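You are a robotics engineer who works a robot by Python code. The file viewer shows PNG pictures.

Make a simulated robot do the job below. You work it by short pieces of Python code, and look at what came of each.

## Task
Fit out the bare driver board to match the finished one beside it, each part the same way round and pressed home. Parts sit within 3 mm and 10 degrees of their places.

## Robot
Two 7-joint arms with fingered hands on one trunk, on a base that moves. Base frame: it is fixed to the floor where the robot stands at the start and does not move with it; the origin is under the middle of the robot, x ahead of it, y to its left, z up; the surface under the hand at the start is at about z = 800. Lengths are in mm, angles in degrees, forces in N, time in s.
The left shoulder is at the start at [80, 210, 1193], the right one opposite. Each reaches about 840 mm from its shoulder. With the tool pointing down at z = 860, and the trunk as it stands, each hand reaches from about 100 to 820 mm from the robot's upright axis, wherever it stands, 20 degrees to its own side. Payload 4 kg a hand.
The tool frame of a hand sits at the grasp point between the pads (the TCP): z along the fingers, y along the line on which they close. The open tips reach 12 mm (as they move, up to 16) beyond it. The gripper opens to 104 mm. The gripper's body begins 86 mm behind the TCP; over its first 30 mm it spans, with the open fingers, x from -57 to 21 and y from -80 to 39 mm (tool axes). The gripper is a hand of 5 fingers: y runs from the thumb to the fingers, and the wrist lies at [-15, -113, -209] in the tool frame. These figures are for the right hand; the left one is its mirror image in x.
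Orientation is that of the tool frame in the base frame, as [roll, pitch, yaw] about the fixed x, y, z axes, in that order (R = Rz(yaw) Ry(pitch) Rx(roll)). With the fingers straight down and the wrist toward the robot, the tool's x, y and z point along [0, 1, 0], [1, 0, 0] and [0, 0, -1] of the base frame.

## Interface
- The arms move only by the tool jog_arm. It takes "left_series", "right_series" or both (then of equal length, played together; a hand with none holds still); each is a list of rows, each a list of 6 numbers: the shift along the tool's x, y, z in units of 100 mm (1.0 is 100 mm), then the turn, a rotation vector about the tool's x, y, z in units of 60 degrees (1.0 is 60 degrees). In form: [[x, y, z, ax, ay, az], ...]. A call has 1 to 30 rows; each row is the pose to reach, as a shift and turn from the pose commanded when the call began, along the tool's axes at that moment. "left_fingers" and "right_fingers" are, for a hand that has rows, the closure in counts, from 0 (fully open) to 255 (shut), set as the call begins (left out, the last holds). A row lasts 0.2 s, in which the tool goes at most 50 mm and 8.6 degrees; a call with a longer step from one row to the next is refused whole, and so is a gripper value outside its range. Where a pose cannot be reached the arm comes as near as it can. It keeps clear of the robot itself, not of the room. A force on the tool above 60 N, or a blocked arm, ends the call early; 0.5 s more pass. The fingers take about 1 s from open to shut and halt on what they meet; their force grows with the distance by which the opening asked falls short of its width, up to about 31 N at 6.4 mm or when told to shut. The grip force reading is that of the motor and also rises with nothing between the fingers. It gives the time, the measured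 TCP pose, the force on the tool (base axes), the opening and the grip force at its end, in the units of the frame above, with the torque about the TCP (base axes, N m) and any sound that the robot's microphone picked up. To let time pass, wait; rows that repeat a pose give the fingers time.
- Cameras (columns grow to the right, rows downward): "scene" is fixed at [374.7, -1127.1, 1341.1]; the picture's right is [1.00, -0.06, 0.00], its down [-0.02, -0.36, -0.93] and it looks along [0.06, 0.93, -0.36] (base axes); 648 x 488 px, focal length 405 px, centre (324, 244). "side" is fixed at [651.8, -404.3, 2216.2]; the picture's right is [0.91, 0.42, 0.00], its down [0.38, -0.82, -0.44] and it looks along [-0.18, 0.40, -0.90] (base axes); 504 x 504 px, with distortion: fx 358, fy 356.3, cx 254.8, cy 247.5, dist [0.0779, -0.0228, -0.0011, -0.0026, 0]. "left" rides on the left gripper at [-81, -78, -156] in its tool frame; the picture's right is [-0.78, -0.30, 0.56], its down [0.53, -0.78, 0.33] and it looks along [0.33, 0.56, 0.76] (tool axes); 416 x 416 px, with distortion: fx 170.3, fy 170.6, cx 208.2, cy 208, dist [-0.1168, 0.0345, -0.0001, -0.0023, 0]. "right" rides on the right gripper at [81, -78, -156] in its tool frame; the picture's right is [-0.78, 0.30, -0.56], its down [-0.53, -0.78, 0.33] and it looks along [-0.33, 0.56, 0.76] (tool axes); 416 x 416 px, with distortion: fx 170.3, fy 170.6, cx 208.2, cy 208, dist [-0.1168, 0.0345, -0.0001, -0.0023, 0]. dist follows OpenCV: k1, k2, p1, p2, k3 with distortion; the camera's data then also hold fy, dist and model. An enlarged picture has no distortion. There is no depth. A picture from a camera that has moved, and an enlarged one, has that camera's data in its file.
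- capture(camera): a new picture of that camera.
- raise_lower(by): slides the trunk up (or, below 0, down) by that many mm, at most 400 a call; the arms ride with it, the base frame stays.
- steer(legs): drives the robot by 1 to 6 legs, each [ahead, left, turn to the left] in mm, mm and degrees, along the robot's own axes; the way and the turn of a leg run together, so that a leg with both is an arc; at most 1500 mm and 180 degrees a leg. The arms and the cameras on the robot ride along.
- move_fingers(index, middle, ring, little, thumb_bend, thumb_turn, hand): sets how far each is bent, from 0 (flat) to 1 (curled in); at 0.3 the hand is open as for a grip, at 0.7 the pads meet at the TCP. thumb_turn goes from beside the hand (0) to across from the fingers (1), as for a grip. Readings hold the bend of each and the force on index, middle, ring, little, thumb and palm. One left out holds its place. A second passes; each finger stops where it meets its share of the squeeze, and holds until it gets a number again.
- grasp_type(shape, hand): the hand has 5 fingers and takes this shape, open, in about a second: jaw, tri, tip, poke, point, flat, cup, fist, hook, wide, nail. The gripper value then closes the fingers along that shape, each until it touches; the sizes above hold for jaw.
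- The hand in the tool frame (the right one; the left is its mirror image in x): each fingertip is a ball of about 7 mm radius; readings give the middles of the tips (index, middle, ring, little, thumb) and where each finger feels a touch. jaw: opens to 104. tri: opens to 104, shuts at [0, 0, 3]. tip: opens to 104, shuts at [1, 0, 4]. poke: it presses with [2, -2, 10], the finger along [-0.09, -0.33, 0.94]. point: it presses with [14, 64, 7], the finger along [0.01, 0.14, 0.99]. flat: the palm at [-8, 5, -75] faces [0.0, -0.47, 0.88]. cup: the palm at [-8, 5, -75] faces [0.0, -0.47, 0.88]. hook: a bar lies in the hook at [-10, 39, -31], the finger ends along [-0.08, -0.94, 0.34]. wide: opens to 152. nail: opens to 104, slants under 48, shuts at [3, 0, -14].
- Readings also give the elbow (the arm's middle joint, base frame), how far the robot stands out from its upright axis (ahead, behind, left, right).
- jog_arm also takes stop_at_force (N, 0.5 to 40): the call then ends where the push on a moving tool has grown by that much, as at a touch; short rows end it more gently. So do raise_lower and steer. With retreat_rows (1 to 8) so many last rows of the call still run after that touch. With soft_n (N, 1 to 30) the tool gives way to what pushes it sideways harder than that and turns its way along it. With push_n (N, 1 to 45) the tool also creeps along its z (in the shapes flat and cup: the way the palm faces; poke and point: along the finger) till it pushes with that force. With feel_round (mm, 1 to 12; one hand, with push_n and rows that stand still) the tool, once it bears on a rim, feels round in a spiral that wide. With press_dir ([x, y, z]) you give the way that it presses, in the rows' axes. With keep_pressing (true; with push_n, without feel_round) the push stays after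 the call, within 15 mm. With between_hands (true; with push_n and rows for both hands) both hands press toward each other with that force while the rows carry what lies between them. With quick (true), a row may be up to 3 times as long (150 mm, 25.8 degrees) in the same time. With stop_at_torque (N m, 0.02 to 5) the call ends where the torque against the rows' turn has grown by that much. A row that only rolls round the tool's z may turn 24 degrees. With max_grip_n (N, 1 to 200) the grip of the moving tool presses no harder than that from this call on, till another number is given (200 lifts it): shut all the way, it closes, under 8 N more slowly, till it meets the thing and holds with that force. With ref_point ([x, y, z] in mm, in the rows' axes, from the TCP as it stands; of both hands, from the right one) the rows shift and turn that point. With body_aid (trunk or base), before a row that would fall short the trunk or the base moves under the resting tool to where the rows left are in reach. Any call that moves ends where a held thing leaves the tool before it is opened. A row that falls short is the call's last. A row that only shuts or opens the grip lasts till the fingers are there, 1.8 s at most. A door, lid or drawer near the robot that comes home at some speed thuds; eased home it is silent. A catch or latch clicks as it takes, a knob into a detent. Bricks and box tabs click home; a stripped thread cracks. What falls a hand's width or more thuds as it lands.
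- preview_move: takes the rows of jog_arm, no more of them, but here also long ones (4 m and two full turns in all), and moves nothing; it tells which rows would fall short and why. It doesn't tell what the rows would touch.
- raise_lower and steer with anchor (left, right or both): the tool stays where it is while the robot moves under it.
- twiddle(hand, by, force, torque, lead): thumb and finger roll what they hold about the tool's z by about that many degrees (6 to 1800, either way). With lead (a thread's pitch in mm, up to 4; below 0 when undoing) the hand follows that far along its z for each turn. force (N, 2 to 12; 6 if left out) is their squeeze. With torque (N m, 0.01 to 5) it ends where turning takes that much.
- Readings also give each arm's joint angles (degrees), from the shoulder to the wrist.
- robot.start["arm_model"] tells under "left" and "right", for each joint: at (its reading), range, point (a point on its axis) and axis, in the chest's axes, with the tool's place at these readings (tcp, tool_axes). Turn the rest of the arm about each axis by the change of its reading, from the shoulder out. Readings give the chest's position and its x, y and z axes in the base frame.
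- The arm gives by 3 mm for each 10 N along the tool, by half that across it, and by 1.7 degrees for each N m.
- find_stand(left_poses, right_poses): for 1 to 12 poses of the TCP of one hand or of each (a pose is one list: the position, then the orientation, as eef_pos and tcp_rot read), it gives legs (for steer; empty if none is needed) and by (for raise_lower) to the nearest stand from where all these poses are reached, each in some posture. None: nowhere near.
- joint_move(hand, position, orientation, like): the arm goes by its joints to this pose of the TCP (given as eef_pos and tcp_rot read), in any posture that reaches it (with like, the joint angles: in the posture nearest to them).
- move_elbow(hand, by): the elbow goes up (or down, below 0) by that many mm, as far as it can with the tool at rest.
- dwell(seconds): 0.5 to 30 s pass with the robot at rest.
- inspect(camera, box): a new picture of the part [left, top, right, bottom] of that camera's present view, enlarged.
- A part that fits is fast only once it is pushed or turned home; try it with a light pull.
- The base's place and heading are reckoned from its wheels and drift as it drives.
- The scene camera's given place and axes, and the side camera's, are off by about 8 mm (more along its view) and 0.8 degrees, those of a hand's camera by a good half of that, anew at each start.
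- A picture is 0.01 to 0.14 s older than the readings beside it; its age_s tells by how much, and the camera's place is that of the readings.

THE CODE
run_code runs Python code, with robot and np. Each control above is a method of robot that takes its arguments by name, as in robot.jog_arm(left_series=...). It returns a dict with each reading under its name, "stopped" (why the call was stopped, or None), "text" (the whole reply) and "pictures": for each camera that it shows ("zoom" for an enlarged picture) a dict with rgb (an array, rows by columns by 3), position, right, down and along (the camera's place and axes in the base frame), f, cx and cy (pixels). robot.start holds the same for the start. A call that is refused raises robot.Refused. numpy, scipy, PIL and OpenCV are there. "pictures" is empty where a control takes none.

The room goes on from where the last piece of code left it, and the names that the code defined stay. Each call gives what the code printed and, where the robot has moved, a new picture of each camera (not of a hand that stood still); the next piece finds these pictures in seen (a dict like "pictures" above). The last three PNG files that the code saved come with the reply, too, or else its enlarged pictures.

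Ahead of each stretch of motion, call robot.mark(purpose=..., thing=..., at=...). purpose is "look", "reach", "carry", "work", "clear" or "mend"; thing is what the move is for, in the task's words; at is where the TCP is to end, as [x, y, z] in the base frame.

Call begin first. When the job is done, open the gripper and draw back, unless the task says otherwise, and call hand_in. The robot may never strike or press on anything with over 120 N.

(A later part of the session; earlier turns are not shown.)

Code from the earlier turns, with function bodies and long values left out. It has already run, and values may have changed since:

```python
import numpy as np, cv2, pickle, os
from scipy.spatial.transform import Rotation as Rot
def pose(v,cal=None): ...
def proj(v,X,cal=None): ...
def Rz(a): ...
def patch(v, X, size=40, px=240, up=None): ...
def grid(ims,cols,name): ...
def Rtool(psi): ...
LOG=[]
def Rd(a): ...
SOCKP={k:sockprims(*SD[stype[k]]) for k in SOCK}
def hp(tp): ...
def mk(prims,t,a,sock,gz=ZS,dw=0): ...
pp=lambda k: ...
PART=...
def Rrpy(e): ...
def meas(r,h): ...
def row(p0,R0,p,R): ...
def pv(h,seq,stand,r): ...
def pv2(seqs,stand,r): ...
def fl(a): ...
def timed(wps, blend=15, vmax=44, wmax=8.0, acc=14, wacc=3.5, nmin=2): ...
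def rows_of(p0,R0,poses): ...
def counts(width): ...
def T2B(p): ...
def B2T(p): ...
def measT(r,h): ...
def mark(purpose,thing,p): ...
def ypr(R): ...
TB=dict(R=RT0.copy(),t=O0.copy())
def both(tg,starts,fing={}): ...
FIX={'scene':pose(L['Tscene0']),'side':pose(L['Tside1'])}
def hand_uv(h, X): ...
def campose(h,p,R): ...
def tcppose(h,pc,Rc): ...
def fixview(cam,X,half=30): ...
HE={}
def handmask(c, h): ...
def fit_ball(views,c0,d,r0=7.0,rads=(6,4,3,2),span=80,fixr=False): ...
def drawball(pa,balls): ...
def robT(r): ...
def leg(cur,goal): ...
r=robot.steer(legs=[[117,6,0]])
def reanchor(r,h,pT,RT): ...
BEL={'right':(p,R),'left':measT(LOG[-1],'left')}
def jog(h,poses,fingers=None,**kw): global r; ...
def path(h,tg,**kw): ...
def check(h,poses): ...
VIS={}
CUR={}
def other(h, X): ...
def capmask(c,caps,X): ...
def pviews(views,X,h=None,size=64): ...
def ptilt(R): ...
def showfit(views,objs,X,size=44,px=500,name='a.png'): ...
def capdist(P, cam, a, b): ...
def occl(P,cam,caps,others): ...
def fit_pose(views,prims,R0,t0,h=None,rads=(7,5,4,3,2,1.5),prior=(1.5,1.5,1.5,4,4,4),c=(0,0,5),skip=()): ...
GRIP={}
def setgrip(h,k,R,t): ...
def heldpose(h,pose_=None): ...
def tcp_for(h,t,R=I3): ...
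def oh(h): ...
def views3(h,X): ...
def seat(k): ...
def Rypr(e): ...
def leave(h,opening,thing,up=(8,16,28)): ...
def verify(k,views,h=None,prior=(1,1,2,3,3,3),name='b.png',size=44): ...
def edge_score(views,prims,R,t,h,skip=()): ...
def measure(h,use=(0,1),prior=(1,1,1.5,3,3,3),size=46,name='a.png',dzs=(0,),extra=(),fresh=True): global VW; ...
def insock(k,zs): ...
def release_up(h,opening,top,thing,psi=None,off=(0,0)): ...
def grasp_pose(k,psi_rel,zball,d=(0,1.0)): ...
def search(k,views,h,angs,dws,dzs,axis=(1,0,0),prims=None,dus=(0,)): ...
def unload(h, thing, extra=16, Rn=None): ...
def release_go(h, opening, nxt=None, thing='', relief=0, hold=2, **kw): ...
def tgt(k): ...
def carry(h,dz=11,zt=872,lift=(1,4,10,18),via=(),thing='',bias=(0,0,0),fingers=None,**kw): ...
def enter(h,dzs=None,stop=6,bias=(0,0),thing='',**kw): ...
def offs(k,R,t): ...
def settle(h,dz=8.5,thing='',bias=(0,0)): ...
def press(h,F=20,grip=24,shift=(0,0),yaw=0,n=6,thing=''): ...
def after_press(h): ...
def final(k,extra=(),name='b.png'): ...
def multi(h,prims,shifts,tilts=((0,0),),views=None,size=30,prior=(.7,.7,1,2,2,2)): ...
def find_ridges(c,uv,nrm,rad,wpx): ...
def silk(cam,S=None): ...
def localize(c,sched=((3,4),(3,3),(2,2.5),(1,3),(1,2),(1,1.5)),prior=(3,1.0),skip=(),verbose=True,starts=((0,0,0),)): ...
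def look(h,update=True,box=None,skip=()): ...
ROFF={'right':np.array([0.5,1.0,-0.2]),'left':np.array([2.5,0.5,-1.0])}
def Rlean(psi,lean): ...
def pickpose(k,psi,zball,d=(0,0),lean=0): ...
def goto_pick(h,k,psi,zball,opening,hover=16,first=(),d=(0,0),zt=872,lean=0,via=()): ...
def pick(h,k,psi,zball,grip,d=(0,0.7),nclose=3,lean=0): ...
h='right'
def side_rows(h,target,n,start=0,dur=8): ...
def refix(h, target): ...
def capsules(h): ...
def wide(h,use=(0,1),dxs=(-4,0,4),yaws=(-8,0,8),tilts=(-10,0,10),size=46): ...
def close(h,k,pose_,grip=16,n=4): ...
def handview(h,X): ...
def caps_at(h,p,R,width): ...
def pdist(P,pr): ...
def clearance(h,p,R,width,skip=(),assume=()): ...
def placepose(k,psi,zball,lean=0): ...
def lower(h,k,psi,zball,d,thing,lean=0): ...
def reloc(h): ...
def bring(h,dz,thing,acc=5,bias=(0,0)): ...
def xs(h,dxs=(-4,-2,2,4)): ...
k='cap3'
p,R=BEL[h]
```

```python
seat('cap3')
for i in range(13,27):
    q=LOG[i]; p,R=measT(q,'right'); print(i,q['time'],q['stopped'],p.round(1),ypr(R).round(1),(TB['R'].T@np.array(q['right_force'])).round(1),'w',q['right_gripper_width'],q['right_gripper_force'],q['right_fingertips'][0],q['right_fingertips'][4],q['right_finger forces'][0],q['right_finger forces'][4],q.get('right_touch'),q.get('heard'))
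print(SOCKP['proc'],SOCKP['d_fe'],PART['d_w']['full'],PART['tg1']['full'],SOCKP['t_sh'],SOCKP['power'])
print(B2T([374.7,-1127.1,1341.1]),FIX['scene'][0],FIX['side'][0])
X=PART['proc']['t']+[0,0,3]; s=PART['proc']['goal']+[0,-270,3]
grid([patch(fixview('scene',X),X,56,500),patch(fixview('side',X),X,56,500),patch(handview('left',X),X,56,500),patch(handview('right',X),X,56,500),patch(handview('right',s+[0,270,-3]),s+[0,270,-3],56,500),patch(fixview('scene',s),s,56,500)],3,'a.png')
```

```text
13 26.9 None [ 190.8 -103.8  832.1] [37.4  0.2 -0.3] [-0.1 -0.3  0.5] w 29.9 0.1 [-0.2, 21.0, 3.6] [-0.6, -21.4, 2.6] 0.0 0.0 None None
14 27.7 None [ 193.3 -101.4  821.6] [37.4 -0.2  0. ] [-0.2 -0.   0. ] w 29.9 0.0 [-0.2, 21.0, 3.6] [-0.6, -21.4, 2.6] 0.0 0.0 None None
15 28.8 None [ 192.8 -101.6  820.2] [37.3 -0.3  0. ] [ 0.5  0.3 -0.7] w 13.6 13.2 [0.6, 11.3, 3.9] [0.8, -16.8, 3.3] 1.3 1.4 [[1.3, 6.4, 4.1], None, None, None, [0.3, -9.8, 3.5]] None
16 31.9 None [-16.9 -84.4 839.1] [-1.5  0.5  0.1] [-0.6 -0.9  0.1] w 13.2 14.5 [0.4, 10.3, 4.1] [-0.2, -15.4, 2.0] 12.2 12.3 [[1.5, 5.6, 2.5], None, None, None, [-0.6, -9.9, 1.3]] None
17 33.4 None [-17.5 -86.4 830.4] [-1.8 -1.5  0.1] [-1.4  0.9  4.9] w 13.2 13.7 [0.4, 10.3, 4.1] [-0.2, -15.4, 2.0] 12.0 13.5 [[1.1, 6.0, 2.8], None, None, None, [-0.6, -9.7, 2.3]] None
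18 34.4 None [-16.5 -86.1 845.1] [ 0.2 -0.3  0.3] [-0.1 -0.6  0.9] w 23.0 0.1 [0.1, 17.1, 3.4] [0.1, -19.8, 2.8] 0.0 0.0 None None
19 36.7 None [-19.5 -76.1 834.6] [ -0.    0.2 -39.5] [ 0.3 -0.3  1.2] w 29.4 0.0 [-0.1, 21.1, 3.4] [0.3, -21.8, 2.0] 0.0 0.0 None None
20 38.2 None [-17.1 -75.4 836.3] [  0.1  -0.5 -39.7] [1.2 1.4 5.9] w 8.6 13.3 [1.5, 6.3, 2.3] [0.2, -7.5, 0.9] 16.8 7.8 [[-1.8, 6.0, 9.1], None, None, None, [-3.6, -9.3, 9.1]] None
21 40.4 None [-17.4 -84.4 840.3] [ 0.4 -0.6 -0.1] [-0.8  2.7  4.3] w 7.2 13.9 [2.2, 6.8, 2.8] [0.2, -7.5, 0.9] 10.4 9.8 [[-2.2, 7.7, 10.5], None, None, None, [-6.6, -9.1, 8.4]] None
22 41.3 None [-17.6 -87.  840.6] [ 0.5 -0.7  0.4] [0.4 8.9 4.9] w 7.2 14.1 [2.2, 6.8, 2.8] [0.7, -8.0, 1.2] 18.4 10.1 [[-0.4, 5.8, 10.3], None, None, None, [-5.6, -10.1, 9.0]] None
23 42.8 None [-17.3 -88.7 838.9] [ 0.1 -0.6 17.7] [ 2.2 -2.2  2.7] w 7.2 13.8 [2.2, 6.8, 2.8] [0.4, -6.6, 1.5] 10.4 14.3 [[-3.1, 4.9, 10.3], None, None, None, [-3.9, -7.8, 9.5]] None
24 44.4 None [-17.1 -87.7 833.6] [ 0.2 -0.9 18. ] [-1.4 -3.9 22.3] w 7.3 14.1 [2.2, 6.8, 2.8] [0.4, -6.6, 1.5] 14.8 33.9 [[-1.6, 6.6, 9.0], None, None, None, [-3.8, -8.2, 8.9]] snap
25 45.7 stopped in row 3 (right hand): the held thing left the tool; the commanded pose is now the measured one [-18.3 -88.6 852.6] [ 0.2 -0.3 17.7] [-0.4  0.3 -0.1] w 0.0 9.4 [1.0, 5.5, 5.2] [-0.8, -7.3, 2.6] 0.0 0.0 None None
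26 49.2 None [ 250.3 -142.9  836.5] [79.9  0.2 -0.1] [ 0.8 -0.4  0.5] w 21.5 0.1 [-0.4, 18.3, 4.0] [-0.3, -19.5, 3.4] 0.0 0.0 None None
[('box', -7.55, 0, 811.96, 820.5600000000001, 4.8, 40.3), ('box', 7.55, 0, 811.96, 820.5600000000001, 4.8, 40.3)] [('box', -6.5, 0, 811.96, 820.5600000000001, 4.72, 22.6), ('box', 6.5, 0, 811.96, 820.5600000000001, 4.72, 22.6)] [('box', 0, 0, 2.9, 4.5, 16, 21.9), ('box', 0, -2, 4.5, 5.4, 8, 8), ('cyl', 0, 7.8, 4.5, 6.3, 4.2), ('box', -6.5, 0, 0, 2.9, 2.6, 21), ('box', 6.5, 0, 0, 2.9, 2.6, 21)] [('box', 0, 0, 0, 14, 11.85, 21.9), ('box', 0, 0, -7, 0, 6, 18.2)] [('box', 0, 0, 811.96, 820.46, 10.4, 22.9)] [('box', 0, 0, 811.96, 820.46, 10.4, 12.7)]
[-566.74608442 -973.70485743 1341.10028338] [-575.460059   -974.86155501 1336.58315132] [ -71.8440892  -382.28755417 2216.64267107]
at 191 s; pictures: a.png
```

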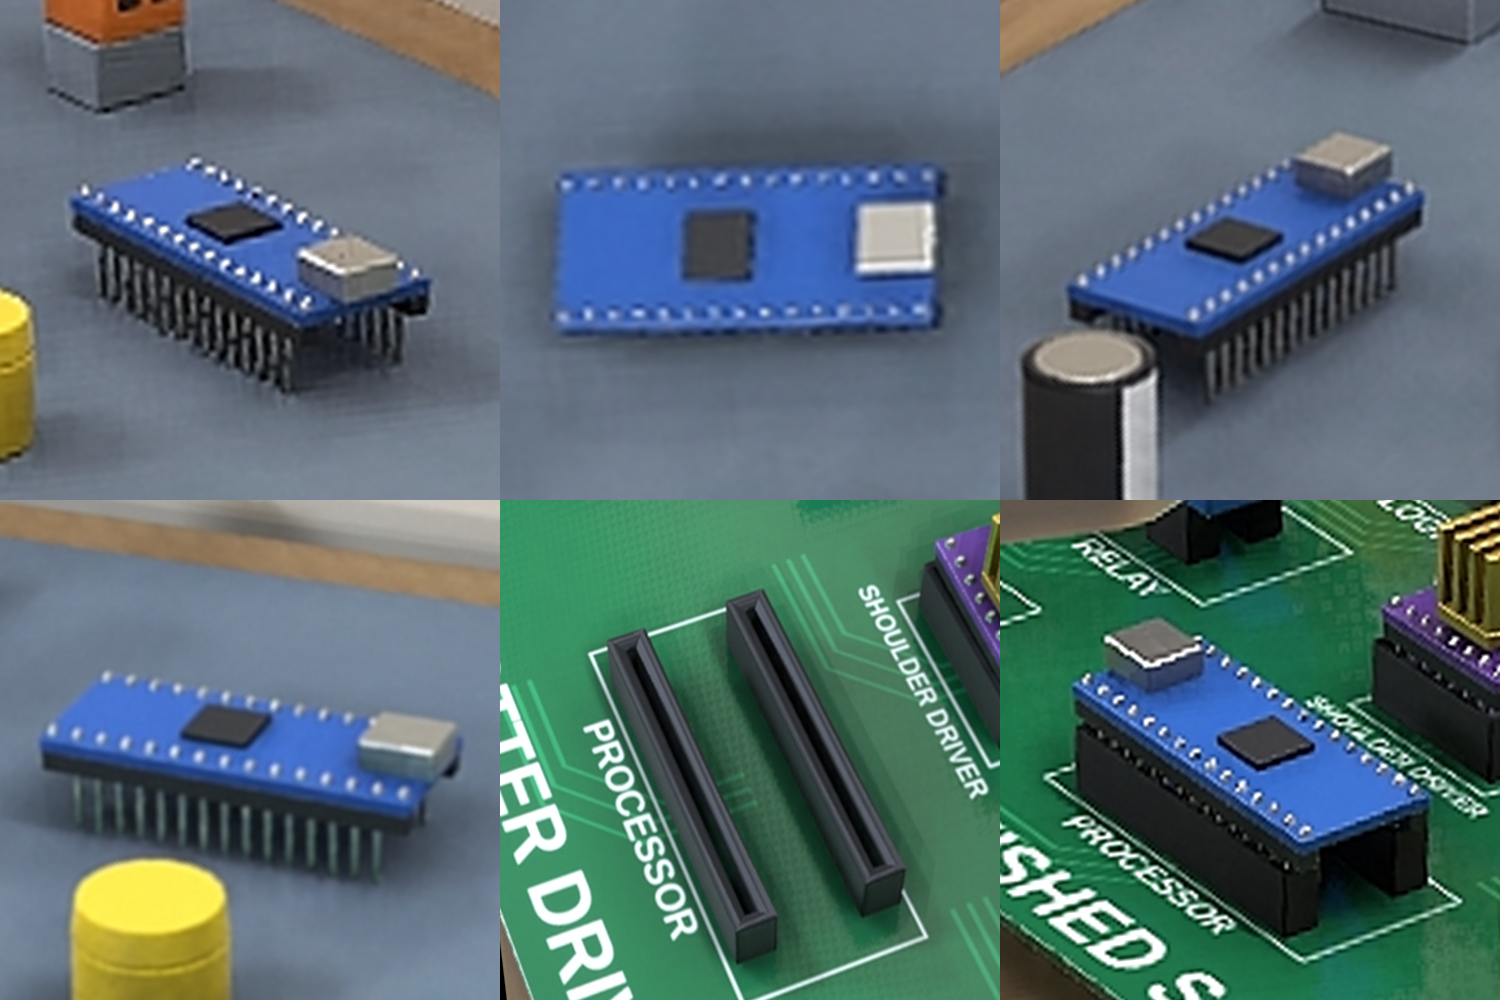

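```python
for i in list(range(9,13))+list(range(37,42))+list(range(48,52)):
    q=LOG[i]; p,R=measT(q,'right'); print(i,q['time'],q['stopped'],p.round(1),(TB['R'].T@np.array(q['right_force'])).round(1),q.get('right_mean force'),q['right_finger forces'][0],q['right_finger forces'][4],q.get('right_touch'),q.get('heard'))
def pvw(h,tg):
    ps=[(np.array(t[:3],float),Rlean(t[3],t[4] if len(t)>4 else 0)) for t in tg]; out=[]; prev=BEL[h]
    for q in ps:
        ang=np.degrees(Rot.from_matrix(prev[1].T@q[1]).magnitude())
        out.append(q); prev=q
    t=robot.preview_move(**{h+'_series':rows_of(*BEL[h],out)})['text'].split('\n')
    return [l for l in t if 'fingertips' not in l]
print(pvw('left',[(231,37,870,-92),(231,37,819,-92),(231,37,870,-92),(90,25,870,0),(-56,15,870,90),(-56,15,826,90)]))
print(pvw('left',[(231,37,870,0),(231,37,819,0),(231,37,870,0),(90,25,870,90),(-56,15,870,179),(-56,15,826,179)]))
print(pvw('left',[(231,37,870,0),(231,37,819,0),(231,37,870,0),(90,25,870,-90),(-56,15,870,-179),(-56,15,826,-179)]))
```

```text
9 19.3 None [ 57.4 -31.5 840.8] [-0.4 -0.2  0.7] None 15.1 15.1 [[1.0, 4.8, 4.4], None, None, None, [0.1, -6.8, 3.4]] None
10 21.3 stopped in row 6 (right hand): the force on the tool changed by as much as was asked; the commanded pose now lies on the row's line, as far along as the tool got [ 54.7 -32.3 838.3] [-1.6  0.8  1.9] None 15.0 16.4 [[1.4, 4.6, 4.1], None, None, None, [0.1, -6.8, 2.8]] None
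11 22.4 None [ 55.8 -32.4 834.5] [-4.1 -0.7 16.1] [-3.18, -1.39, 12.18] 15.3 20.1 [[0.4, 4.3, 3.5], None, None, None, [0.4, -8.5, 2.9]] None
12 23.8 None [ 57.  -32.6 829.5] [-5.9 -1.8 23.3] [-3.62, -2.03, 19.02] 25.0 30.3 [[2.4, 4.1, 3.0], None, None, None, [0.2, -8.0, 3.2]] snap
37 73.1 None [ 251.2 -261.5  831.2] [-0.5  0.5  4.3] None 17.1 17.8 [[1.5, 3.8, 4.1], None, None, None, [0.0, -8.9, 2.9]] snap
38 76.7 None [-15.3 -34.9 851.6] [0.3 0.1 0.1] None 16.9 16.9 [[0.2, 3.5, 3.9], None, None, None, [-0.8, -8.0, 2.3]] None
39 77.6 None [-17.2 -35.1 846.4] [ 0.6 -0.1 -0.1] None 16.9 16.9 [[1.8, 3.6, 3.7], None, None, None, [-0.6, -7.9, 2.0]] None
40 78.6 None [-18.2 -36.6 844.6] [-0.7 -0.3  3.4] None 17.2 17.3 [[1.2, 3.9, 3.8], None, None, None, [1.4, -7.5, 3.0]] None
41 80.4 None [-17.6 -34.  834.6] [-0.8 -2.6 17.7] [-0.33, -2.28, 14.84] 26.5 27.8 [[1.3, 4.1, 3.9], None, None, None, [-0.3, -7.5, 2.5]] snap
48 97.3 None [-17.8  17.1 854.1] [-0.6 -0.2  0.4] None 14.6 14.6 [[1.7, 3.5, 4.0], None, None, None, [1.0, -6.0, 3.2]] None
49 98.1 None [-21.4  14.6 847.4] [-0.   0.5  0.2] None 14.6 14.6 [[2.1, 4.0, 4.3], None, None, None, [1.4, -5.3, 2.5]] None
50 99.3 None [-20.6  16.8 843.3] [-0.7 -0.7  3.8] None 15.8 15.0 [[2.3, 4.2, 3.6], None, None, None, [0.7, -6.2, 2.8]] None
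51 101.0 None [-21.2  17.1 837.4] [-2.2 -1.7 18.8] [-0.81, -1.35, 14.87] 26.7 28.7 [[0.6, 5.0, 3.6], None, None, None, [1.3, -6.1, 3.2]] snap
['every row is in reach']
['left hand would fall short: row 5, 6 (row 5: joint 1, 6 at its end (1 is at the shoulder); short by 17.0 mm and 32.0 degrees; another posture of the arm reaches the last pose; with body_aid the robot looks for a place from which the rows are in reach)']
['every row is in reach']
at 191 s; pictures: scene, side
```

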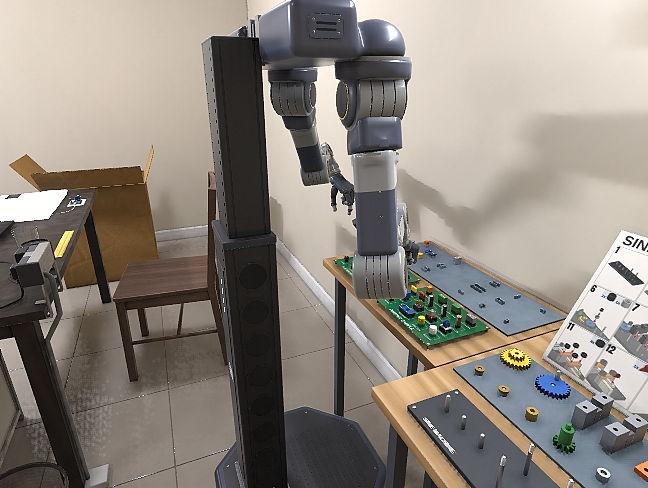

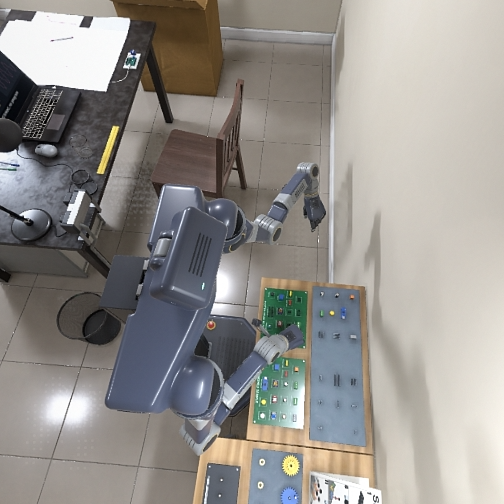

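```python
for k_,psi,zb,w_ in(('tg1',90,9,33),('power',90,9,23),('t_fe',-90,9,33),('proc',90,5,54),('cap1',-45,9,24),('cap1',-90,9,24),('cap1',-60,9,24),('cap2',-45,9,24),('cap2',-90,9,24),('cap2',-60,9,24),('k_y',-45,8,27),('k_y',-60,8,27)):
    print(k_,psi,[(float(a),b) for a,b,c in clearance('left',*placepose(k_,psi,zb),w_,skip=(k_,),assume=[x for x in('tg1','power','t_fe','proc','cap1','cap2') if x!=k_])])
for k_,psi,zb,w_ in(('tg1',-90,9,35),('power',0,9,25),('t_fe',0,9,35),('proc',-92,6,56),('cap1',30,9,26),('cap2',-60,9,26),('k_y',-45,10,28)):
    print('pick',k_,psi,[(float(a),b) for a,b,c in clearance('left',*pickpose(k_,psi,zb),w_,skip=(k_,))])
B0=BEL['right']; rel=after_press('right'); p,R=BEL['right']
first=[(p+[0,0,rel],R)]*3+[(p+[0,0,rel+a],R) for a in(4,12,24)]
PARKR=(np.array([190,-310,900.]),Rtool(100))
psr=first+timed([first[-1],(first[-1][0]+[5,-8,26],R),PARKR])
pg,Rg=pickpose('tg1',-90,9); pg=pg+[0,0,24]
psl=timed([BEL['left'],(np.array([140,45,880.]),Rg),(pg+[0,0,10],Rg),(pg,Rg)])
print(len(psr),len(psl))
n=max(len(psr),len(psl)+5); psl=[BEL['left']]*(n-len(psl))+psl; psr+=[psr[-1]]*(n-len(psr))
A=dict(right_series=rows_of(*BEL['right'],psr),left_series=rows_of(*BEL['left'],psl))
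print(robot.preview_move(**A)['text']); print([int(np.linalg.norm(a[0]-b[0])) for a,b in zip(psr,psl)])
BEL['right']=B0
```

```text
tg1 90 [(6.3, 'tg2'), (10.9, 'sock'), (12.7, 'power@goal')]
power 90 [(11.4, 'tg1@goal'), (18.1, 'sock'), (23.5, 'fuse_y')]
t_fe -90 [(6.3, 'tg2'), (10.9, 'sock'), (22.6, 'cap2@goal')]
proc 90 [(12.3, 'sock'), (18.9, 'buzzer'), (19.5, 'hs_s')]
cap1 -45 [(5.7, 'tg1@goal'), (7.0, 'd_p'), (8.2, 'fuse_r')]
cap1 -90 [(-3.2, 'fuse_r'), (3.8, 'sock'), (9.3, 'cap2@goal')]
cap1 -60 [(2.8, 'fuse_r'), (7.2, 'sock'), (11.4, 'd_p')]
cap2 -45 [(5.7, 'tg2'), (7.0, 'd_r'), (8.2, 'sock')]
cap2 -90 [(7.7, 'cap1@goal'), (9.3, 'cap3'), (21.0, 'd_r')]
cap2 -60 [(11.4, 'd_r'), (11.4, 'tg2'), (11.7, 'cap1@goal')]
k_y -45 [(11.7, 'k_w'), (11.8, 'd_w'), (12.1, 'hs_b')]
k_y -60 [(5.6, 'k_w'), (12.0, 'proc@goal'), (12.1, 'hs_b')]
pick tg1 -90 [(29.3, 'k_y'), (31.4, 'cap1'), (36.1, 'hold')]
pick power 0 [(14.9, 'cap2'), (26.8, 'hold'), (38.7, 'proc')]
pick t_fe 0 [(17.7, 'hold')]
pick proc -92 [(20.8, 'cap2'), (24.6, 'power'), (28.9, 'hold')]
pick cap1 30 [(20.6, 'cap2'), (29.0, 'hold'), (45.2, 'tg1')]
pick cap2 -60 [(21.2, 'proc'), (31.2, 'cap1'), (32.8, 'power')]
pick k_y -45 [(9.3, 'tg1'), (9.4, 'proc'), (15.3, 'hold')]
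17 12
every row is in reach
left fingertips at the last pose, as now bent (base frame): [[740.0, 12.0, 847.0], [736.0, 51.0, 899.0], [750.0, 60.0, 906.0], [760.0, 64.0, 913.0], [717.0, 80.0, 848.0]]
right fingertips at the last pose, as now bent (base frame): [[875.0, -251.0, 896.0], [890.0, -256.0, 958.0], [905.0, -250.0, 965.0], [915.0, -245.0, 969.0], [886.0, -269.0, 897.0]]
[490, 490, 490, 490, 489, 479, 459, 431, 411, 396, 381, 366, 353, 339, 332, 335, 341]
at 191 s; pictures: scene, side
```

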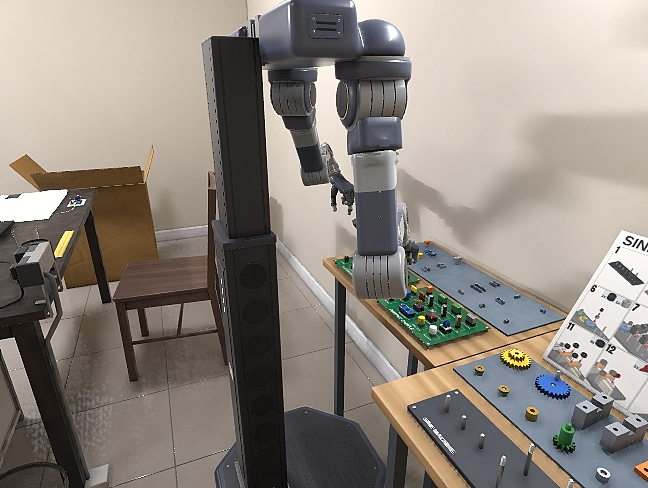

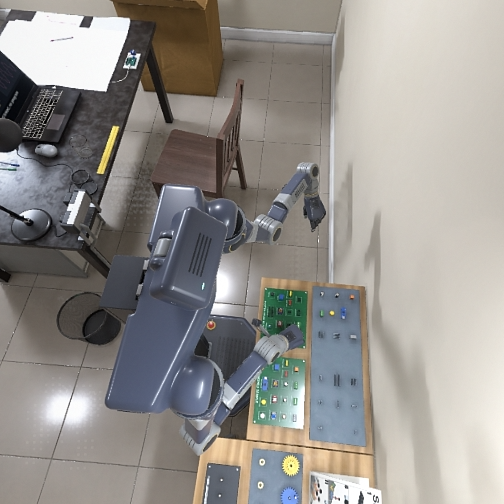

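```python
rel=after_press('right'); h='left'; PARKED='right'
mark('reach','green terminal',psl[-1][0])
jog('left',psl,fingers=counts(35),right_series=rows_of(*BEL['right'],psr),right_fingers=counts(24)); BEL['right']=PARKR
look('left')
print(hand_uv('right',[[0,0,820],[-88,-115,812],[-88,115,812],[88,115,812],[88,-115,812],[265,105,820],[265,-55,820],[145,25,850]]).round())
```

```text
t196.1 n17 stop=None read [142.7  24.6 849.7] [-90.   -0.1   0.2] F [ 0.2 -0.1  0.6] w 32.2 gf 0.1 ff 0.1,0.1 ["left joints allow a turn about the tool's z of: [120.0, -270.0]", "right joints allow a turn about the tool's z of: [290.0, 0.0]"]
look left: [143.84  25.24 849.39] [-90.22   0.01   0.  ] off plan [-1.16  0.24 -1.31] off reading [-1.3  0.1  0.7] n 4067 inl 0.60
[[188.  98.]
 [125.  83.]
 [184.  68.]
 [227. 113.]
 [188. 146.]
 [266. 156.]
 [253. 186.]
 [239. 130.]]
at 196 s; pictures: scene, right, left, side, 3307_zoom.png, 3308_zoom.png, 3309_zoom.png
```

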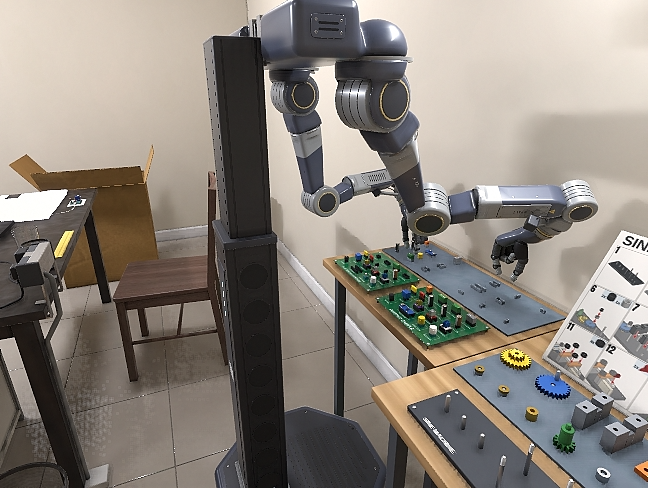

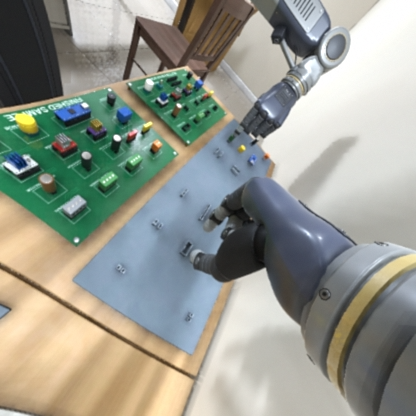

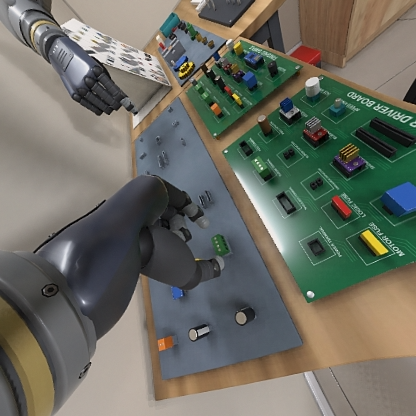

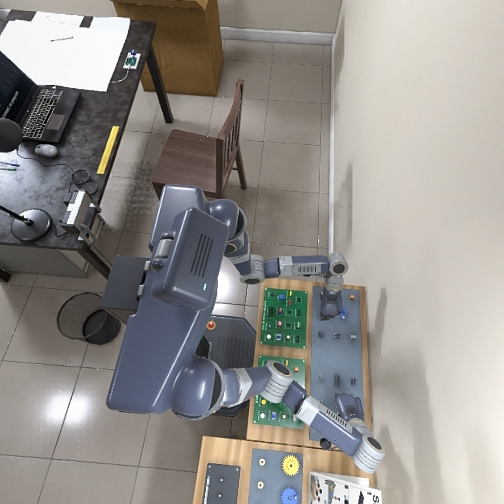

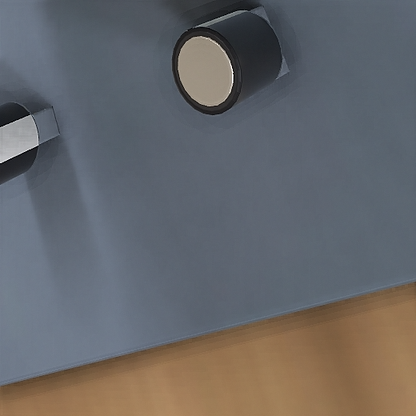

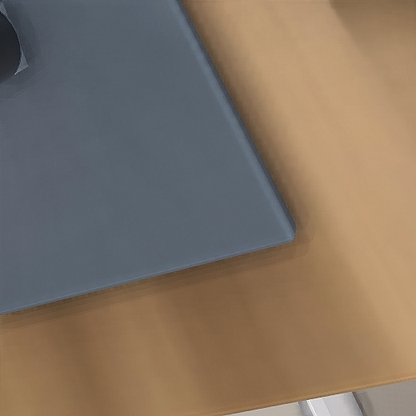

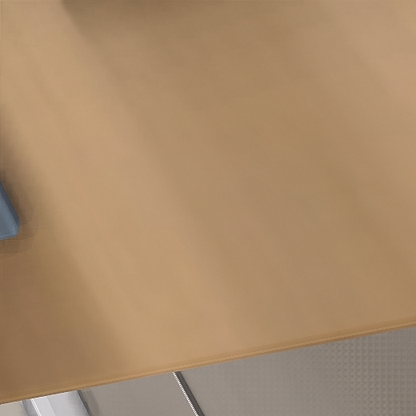

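```python
print(r['right_force'],r['left_fingertips'],r['right_elbow'])
RBOX=[60,55,285,215]
vr=refix('right',PARKR)
p,R=VIS['left']; tips=np.array(r['left_fingertips']); X=p+R@[0,0,3]
vs=[CUR['left'],vr,fixview('scene',X)]
res={}
for nm,i,dd,r0 in(('index',0,[0,-0.4,0.9],6.7),('thumb',4,[0,0.4,0.9],7.5)):
    c0=p+R@tips[i]; res[nm]=c0
def drawb(v,balls,X,size=70,px=500):
    pa=patch(v,X,size,px); im=np.ascontiguousarray(pa['rgb'])
    for c,rad in balls:
        uv=proj(pa,c); cv2.circle(im,(int(uv[0]*16),int(uv[1]*16)),int(16*rad*pa['f']/np.linalg.norm(c-pa['position'])),(255,0,255),1,cv2.LINE_AA,4)
    return im
grid([drawb(v,[(res['index'],6.7),(res['thumb'],7.5)],X) for v in vs],3,'a.png')
final('cap3');
```

```text
[0.1, -1.0, 0.7] [[0.1, 25.3, 4.2], [8.3, -4.1, -46.5], [25.1, -7.0, -55.3], [37.5, -8.1, -63.0], [-0.5, -24.2, 3.1]] [649.0, -289.4, 1080.5]
loc d [-0.82 -1.02  0.39  0.14  0.06  0.02] n 6768 rms 0.38 inl 0.69
refix [ 189.42 -312.81  899.64] [100.09  -0.25   0.04] reading [ 190.  -313.2  899.3]
cap3: moved [-0.   -0.12 -0.34] yaw,tilt [-0.02 -1.51  0.06] inl 0.60 sd [0.06 0.1  0.07 0.39 0.31 3.  ]
at 196 s; pictures: a.png, b.png
```

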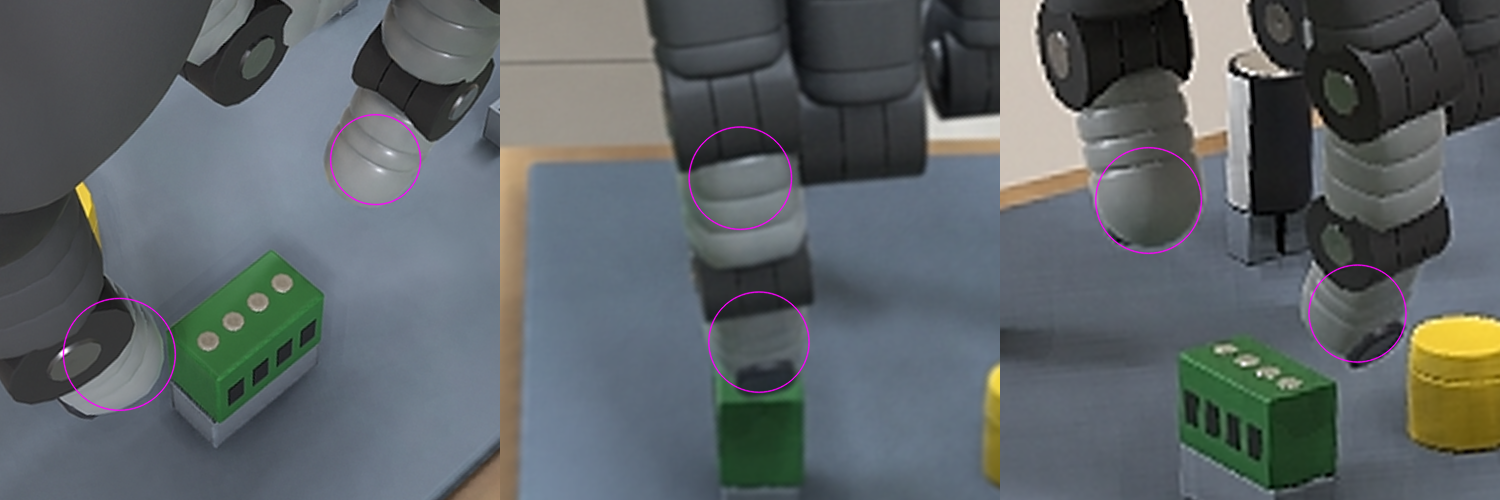

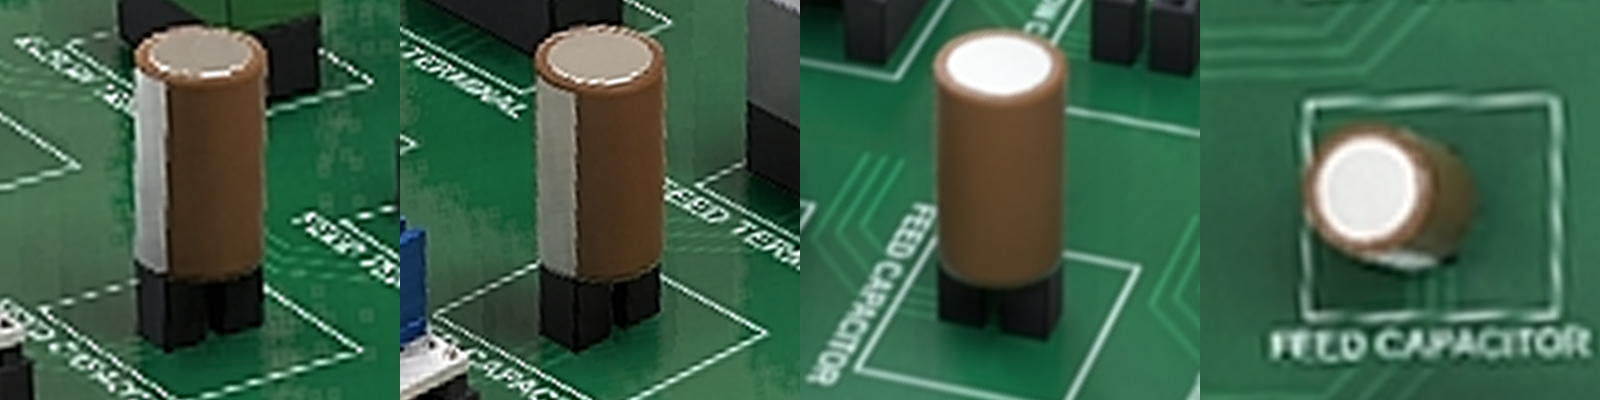

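```python
out={}
for nm,i,dd,r0 in(('index',0,[0,-0.5,0.85],6.7),('thumb',4,[0,0.5,0.85],7.5)):
    pv3=[patch(v,res[nm],30,int(30*v['f']/np.linalg.norm(res[nm]-pose(v)[0])*1.2)) for v in (vs if nm=='index' else [vs[0],vs[2]])]
    x=fit_ball(pv3,res[nm],R@np.array(dd),r0,span=75,fixr=True); out[nm]=x; print(nm,(R.T@(x[:3]-p)).round(2),tips[i],x[3])
grid([drawb(v,[(out['index'][:3],6.7),(out['thumb'][:3],7.5)],X) for v in vs],3,'a.png')
verify('tg1',vs,h,name='b.png');
```

```text
index [ 0.6  24.72  4.92] [ 0.1 25.3  4.2] 6.699960501932519
thumb [  0.42 -25.4    2.77] [ -0.5 -24.2   3.1] 7.499719755676752
tg1: moved [ 0.33 -0.02 -0.01] yaw,tilt [179.73  -0.22  -1.65] inl 0.79 sd [0.04 0.06 0.07 0.38 0.22 0.22]
at 196 s; pictures: a.png, b.png
```

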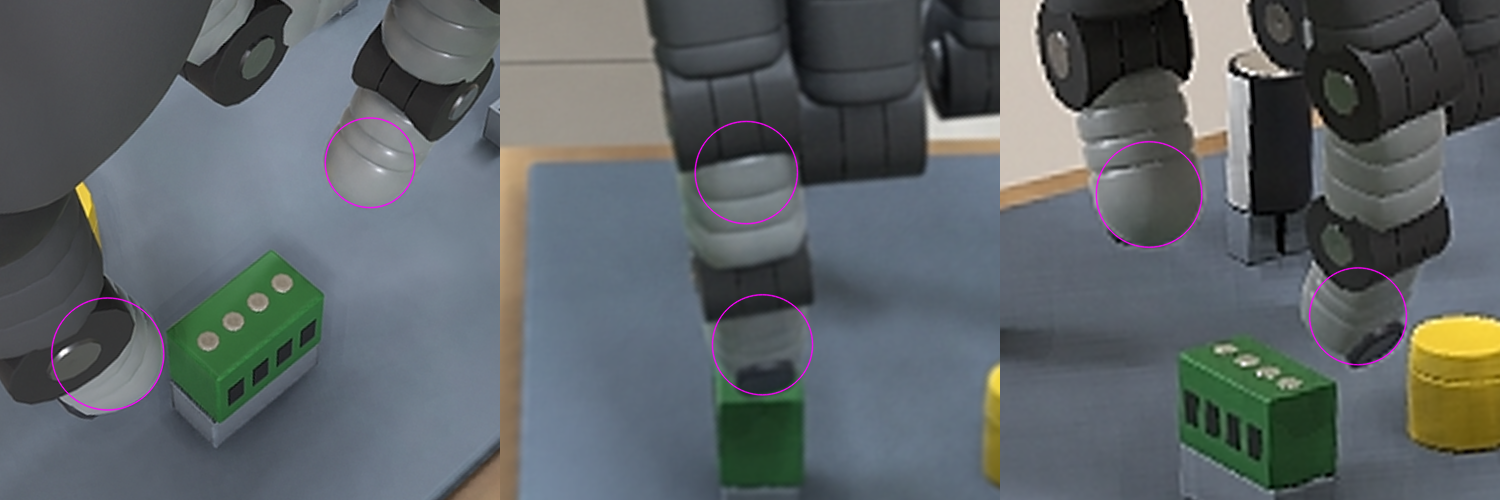

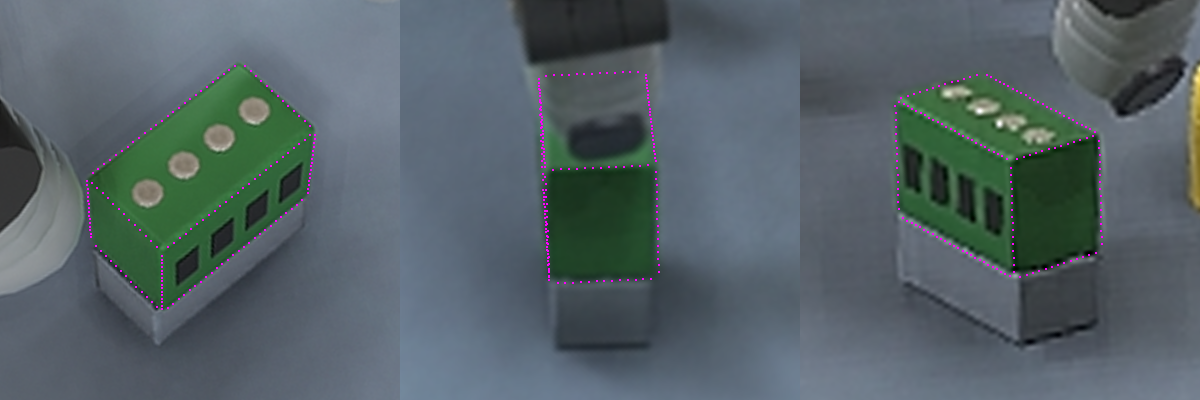

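```python
HE['left']=(HE['left'][0]-np.array([0.5,-0.5,0.3]),HE['left'][1]); ROFF['left']=np.array([1.7,1.0,-0.6]); look(h)
k='tg1'; PART[k]['t']=np.array([145.2,25,814.3])
pg,Rg=lower(h,k,-90,9,(0.3,1),'green terminal')
if np.linalg.norm(VIS[h][0]-pg)<2: 
    close(h,k,(pg,Rg),13); measure(h,use=(0,1,2))
```

```text
look left: [144.35  25.74 849.09] [-90.22   0.01   0.  ] off plan [ 0.5  0.5 -0.3] off reading [-0.   0.1 -0. ] n 4061 inl 0.61
t197.4 n5 stop=None read [145.4  23.8 827.9] [-90.1  -0.1   0.1] F [0.2 0.  0.5] w 32.2 gf 0.1 ff 0.0,0.0 ["left joints allow a turn about the tool's z of: [110.0, -260.0]"]
look left: [145.75  23.97 826.81] [-90.27  -0.    -0.07] off plan [ 0.25 -0.03  0.11] off reading [-1.4 -0.8 -0.5] n 3035 inl 0.64
part in tool [-0.54 -1.03 12.51] [0.1, 25.3, 4.2] [-0.5, -24.2, 3.1]
t198.7 n4 stop=None read [145.4  22.4 828.7] [-89.6  -0.2   0.2] F [0.6 0.4 0.3] w 16.5 gf 12.7 ff 12.4,13.0 ["left joints allow a turn about the tool's z of: [110.0, -260.0]"]
look left: [146.47  23.55 827.26] [-89.73  -0.    -0.1 ] off plan [ 0.97 -0.45  0.56] off reading [-0.6  0.1 -0.8] n 3050 inl 0.63
[0.5, 15.1, 3.9] [0.4, -16.7, 3.4] [[0.1, 10.7, 3.7], None, None, None, [0.3, -11.0, 3.0]]
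tg1: off goal [90.07  4.09 -5.77] yaw,tilt [178.78   0.69  -2.22] score 0.72 inl 0.73 in tool [-1.38 -0.55 12.53] change [-0.14  0.9  -0.43]
at 199 s; pictures: scene, left, side, a.png
```

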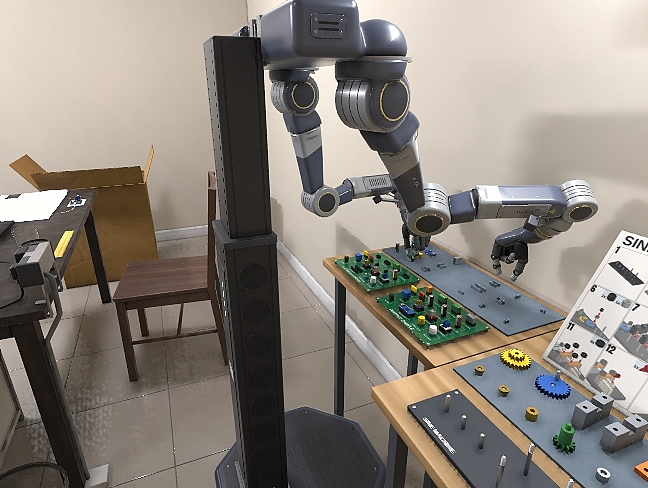

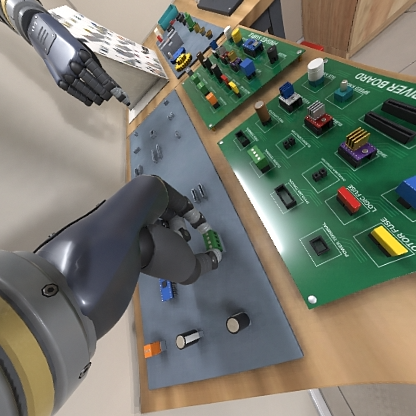

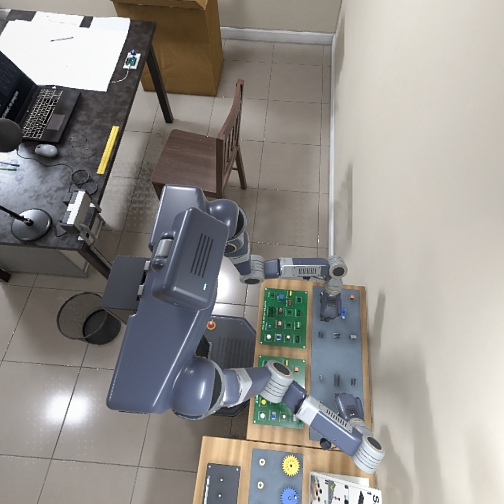

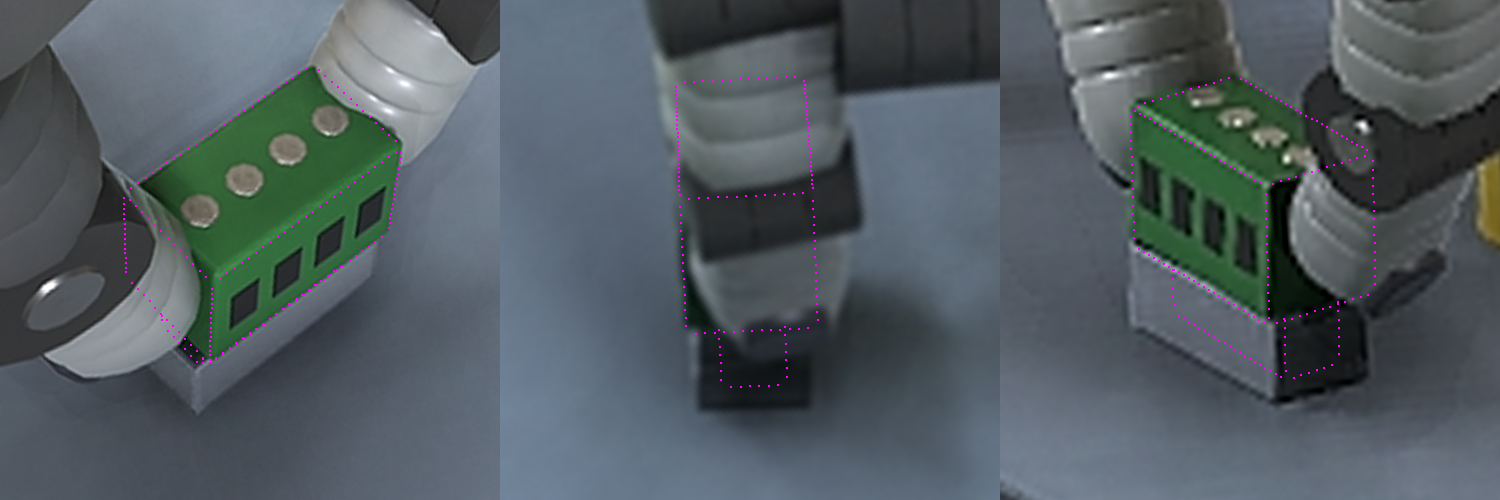

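```python
def swing(p0,R0,p1,R1,sign=None,zt=872,wmax=8.3,vmax=44):
    # one flowing arc: up, across with the turn, and down
    d=(ypr(R1)[0]-ypr(R0)[0]+180)%360-180
    if sign is not None and d*sign<0 and abs(d)>100: d+=360*sign
    E=Rot.from_matrix((Rd(d)@R0).T@R1).as_rotvec(); L=np.linalg.norm((p1-p0)[:2])
    for n in range(6,40):
        i=np.arange(n); w=np.minimum(1,np.minimum((i+0.8)/2.2,(n-1-i)/2.0)); w[-1]=0; w=np.maximum(w,0)
        v=np.minimum(1,np.minimum((i+0.15)/3.2,(n-1.6-i)/3.2)); v=np.maximum(v,0)
        if np.hypot(d,np.degrees(np.linalg.norm(E)))/w.sum()<=wmax and L/v.sum()<=vmax: break
    a=np.cumsum(w)/w.sum(); s=np.cumsum(v)/v.sum(); out=[]
    for j in range(n):
        up=p0[2]+(zt-p0[2])*np.sin(min(1,(j+1)/3)*np.pi/2); m=n-1-j; dn=p1[2]+(zt-p1[2])*[0,0.25,0.62,0.9,1][min(m,4)]
        z=dn if m==0 else min(up,dn)
        out.append((np.r_[p0[:2]+(p1-p0)[:2]*s[j],z],Rd(d*a[j])@R0@Rot.from_rotvec(E*a[j]).as_matrix()))
    return out
def carry2(h,dz=12,zt=872,lift=(1.5,6,14),sign=None,thing='',bias=(0,0,0),**kw):
    k=GRIP[h][0]; Rg_,g=tgt(k); pg,Rg=tcp_for(h,g+[0,0,dz]+bias,Rg_); p,R=BEL[h]
    first=[(p+[0,0,a],R) for a in lift]; ps=first+swing(*first[-1],pg,Rg,sign,zt)
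    if len(ps)>30: raise RuntimeError('too long %d'%len(ps))
    check(h,ps); mark('carry',thing,pg); jog(h,ps,**kw); look(h); print(r[h+'_fingertips'][0],r[h+'_fingertips'][4])
Rg_,g=tgt(k); pg,Rg=tcp_for(h,g+[0,0,12.5],Rg_); p,R=BEL[h]
for q in swing(p+[0,0,14],R,pg,Rg,+1): print(q[0].round(1),ypr(q[1]).round(1))
carry2(h,12.5,sign=+1,thing='green terminal'); measure(h,use=(0,1,2),extra=xs(h));
```

```text
[145.3  24.  856.4] [-87.1  -0.   -0. ]
[143.7  23.9 867.8] [-80.5  -0.   -0.1]
[140.6  23.8 872. ] [-72.5  -0.1  -0.2]
[136.1  23.6 872. ] [-64.5  -0.1  -0.3]
[131.6  23.5 872. ] [-56.5  -0.1  -0.4]
[127.1  23.3 872. ] [-48.5  -0.2  -0.5]
[122.5  23.1 872. ] [-40.5  -0.2  -0.6]
[118.   22.9 872. ] [-32.5  -0.2  -0.7]
[113.5  22.7 872. ] [-24.5  -0.2  -0.8]
[108.9  22.6 872. ] [-16.5  -0.3  -0.9]
[104.4  22.4 872. ] [-8.5 -0.3 -1. ]
[ 99.9  22.2 872. ] [-0.5 -0.3 -1.1]
[ 95.3  22.  872. ] [ 7.5 -0.4 -1.2]
[ 90.8  21.8 872. ] [15.5 -0.4 -1.4]
[ 86.3  21.7 872. ] [23.5 -0.4 -1.5]
[ 81.7  21.5 872. ] [31.5 -0.5 -1.6]
[ 77.2  21.3 872. ] [39.5 -0.5 -1.7]
[ 72.7  21.1 872. ] [47.5 -0.5 -1.8]
[ 68.1  20.9 872. ] [55.5 -0.6 -1.9]
[ 63.6  20.8 872. ] [63.5 -0.6 -2. ]
[ 59.1  20.6 872. ] [71.5 -0.6 -2.1]
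[ 55.7  20.5 869.3] [79.5 -0.6 -2.2]
[ 53.7  20.4 861.9] [87.5 -0.7 -2.3]
[ 53.1  20.4 852.1] [91.5 -0.7 -2.3]
[ 53.1  20.4 845.5] [91.5 -0.7 -2.3]
t205.0 n28 stop=None read [ 52.3  18.6 847.3] [91.9 -0.7 -2.5] F [ 0.1  0.9 -0.3] w 15.2 gf 12.8 ff 12.9,13.1 ["left joints allow a turn about the tool's z of: [150.0, 0.0]"]
look left: [ 54.32  18.84 846.13] [91.85 -0.61 -2.71] off plan [ 1.21 -1.51  0.65] off reading [ 0.3 -0.8 -0.6] n 2539 inl 0.61
[0.5, 15.1, 3.9] [-0.1, -16.5, 2.8]
tg1: off goal [ 1.91 -1.71 13.29] yaw,tilt [ 0.92 -0.71 -1.81] score 0.71 inl 0.77 in tool [-1.99 -0.76 12.44] change [-0.61 -0.21 -0.1 ]
at 205 s; pictures: scene, left, side, a.png
```

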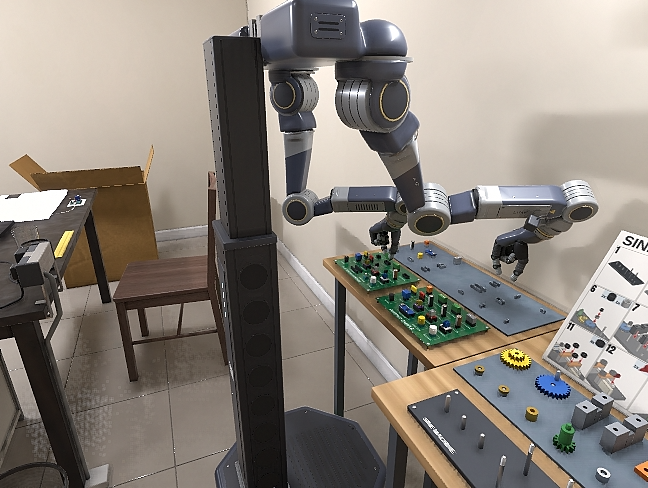

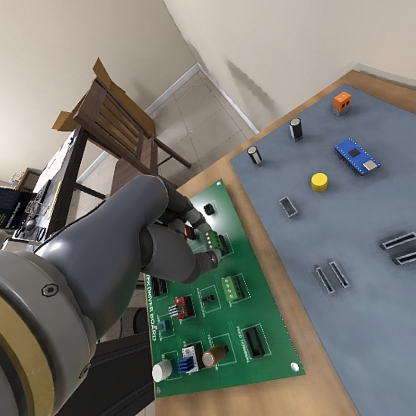

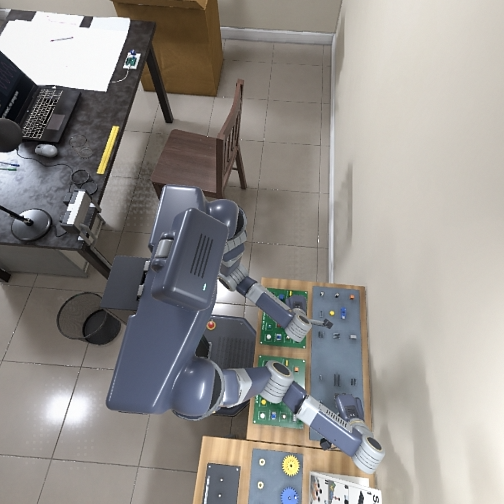

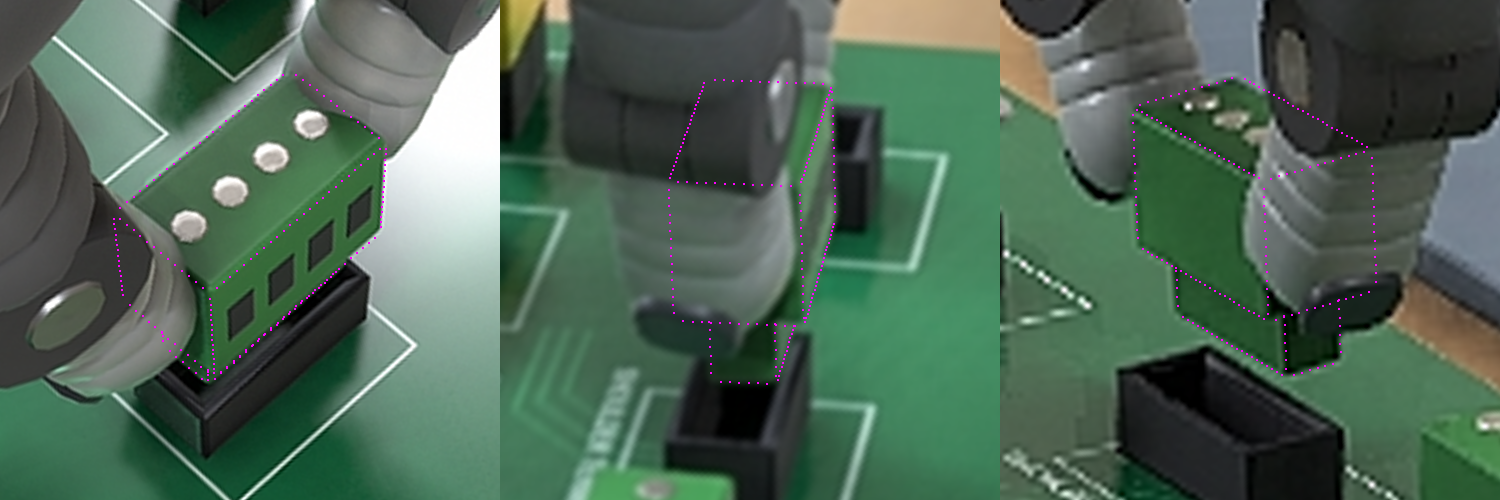

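```python
settle(h,8.7,'green terminal'); print(r['left_fingertips'][0],r['left_fingertips'][4]); measure(h,use=(0,1,2),extra=xs(h));
```

```text
t205.7 n2 stop=None read [ 52.2  19.6 843.5] [91.  -1.4 -0.9] F [-0.  -0.4  0.4] w 15.2 gf 12.9 ff 13.0,13.0 ["left joints allow a turn about the tool's z of: [190.0, 0.0]"]
look left: [ 52.53  20.89 841.46] [90.91 -1.3  -1.02] off plan [-0.27  0.46 -0.16] off reading [-1.4  0.3 -1.4] n 2444 inl 0.61
[0.5, 15.1, 3.9] [-0.1, -16.5, 2.8]
tg1: off goal [-0.23  0.38  8.48] yaw,tilt [ 0.07  0.02 -0.25] score 0.70 inl 0.78 in tool [-2.01 -0.83 12.5 ] change [-0.02 -0.07  0.06]
at 206 s; pictures: scene, left, side, a.png
```

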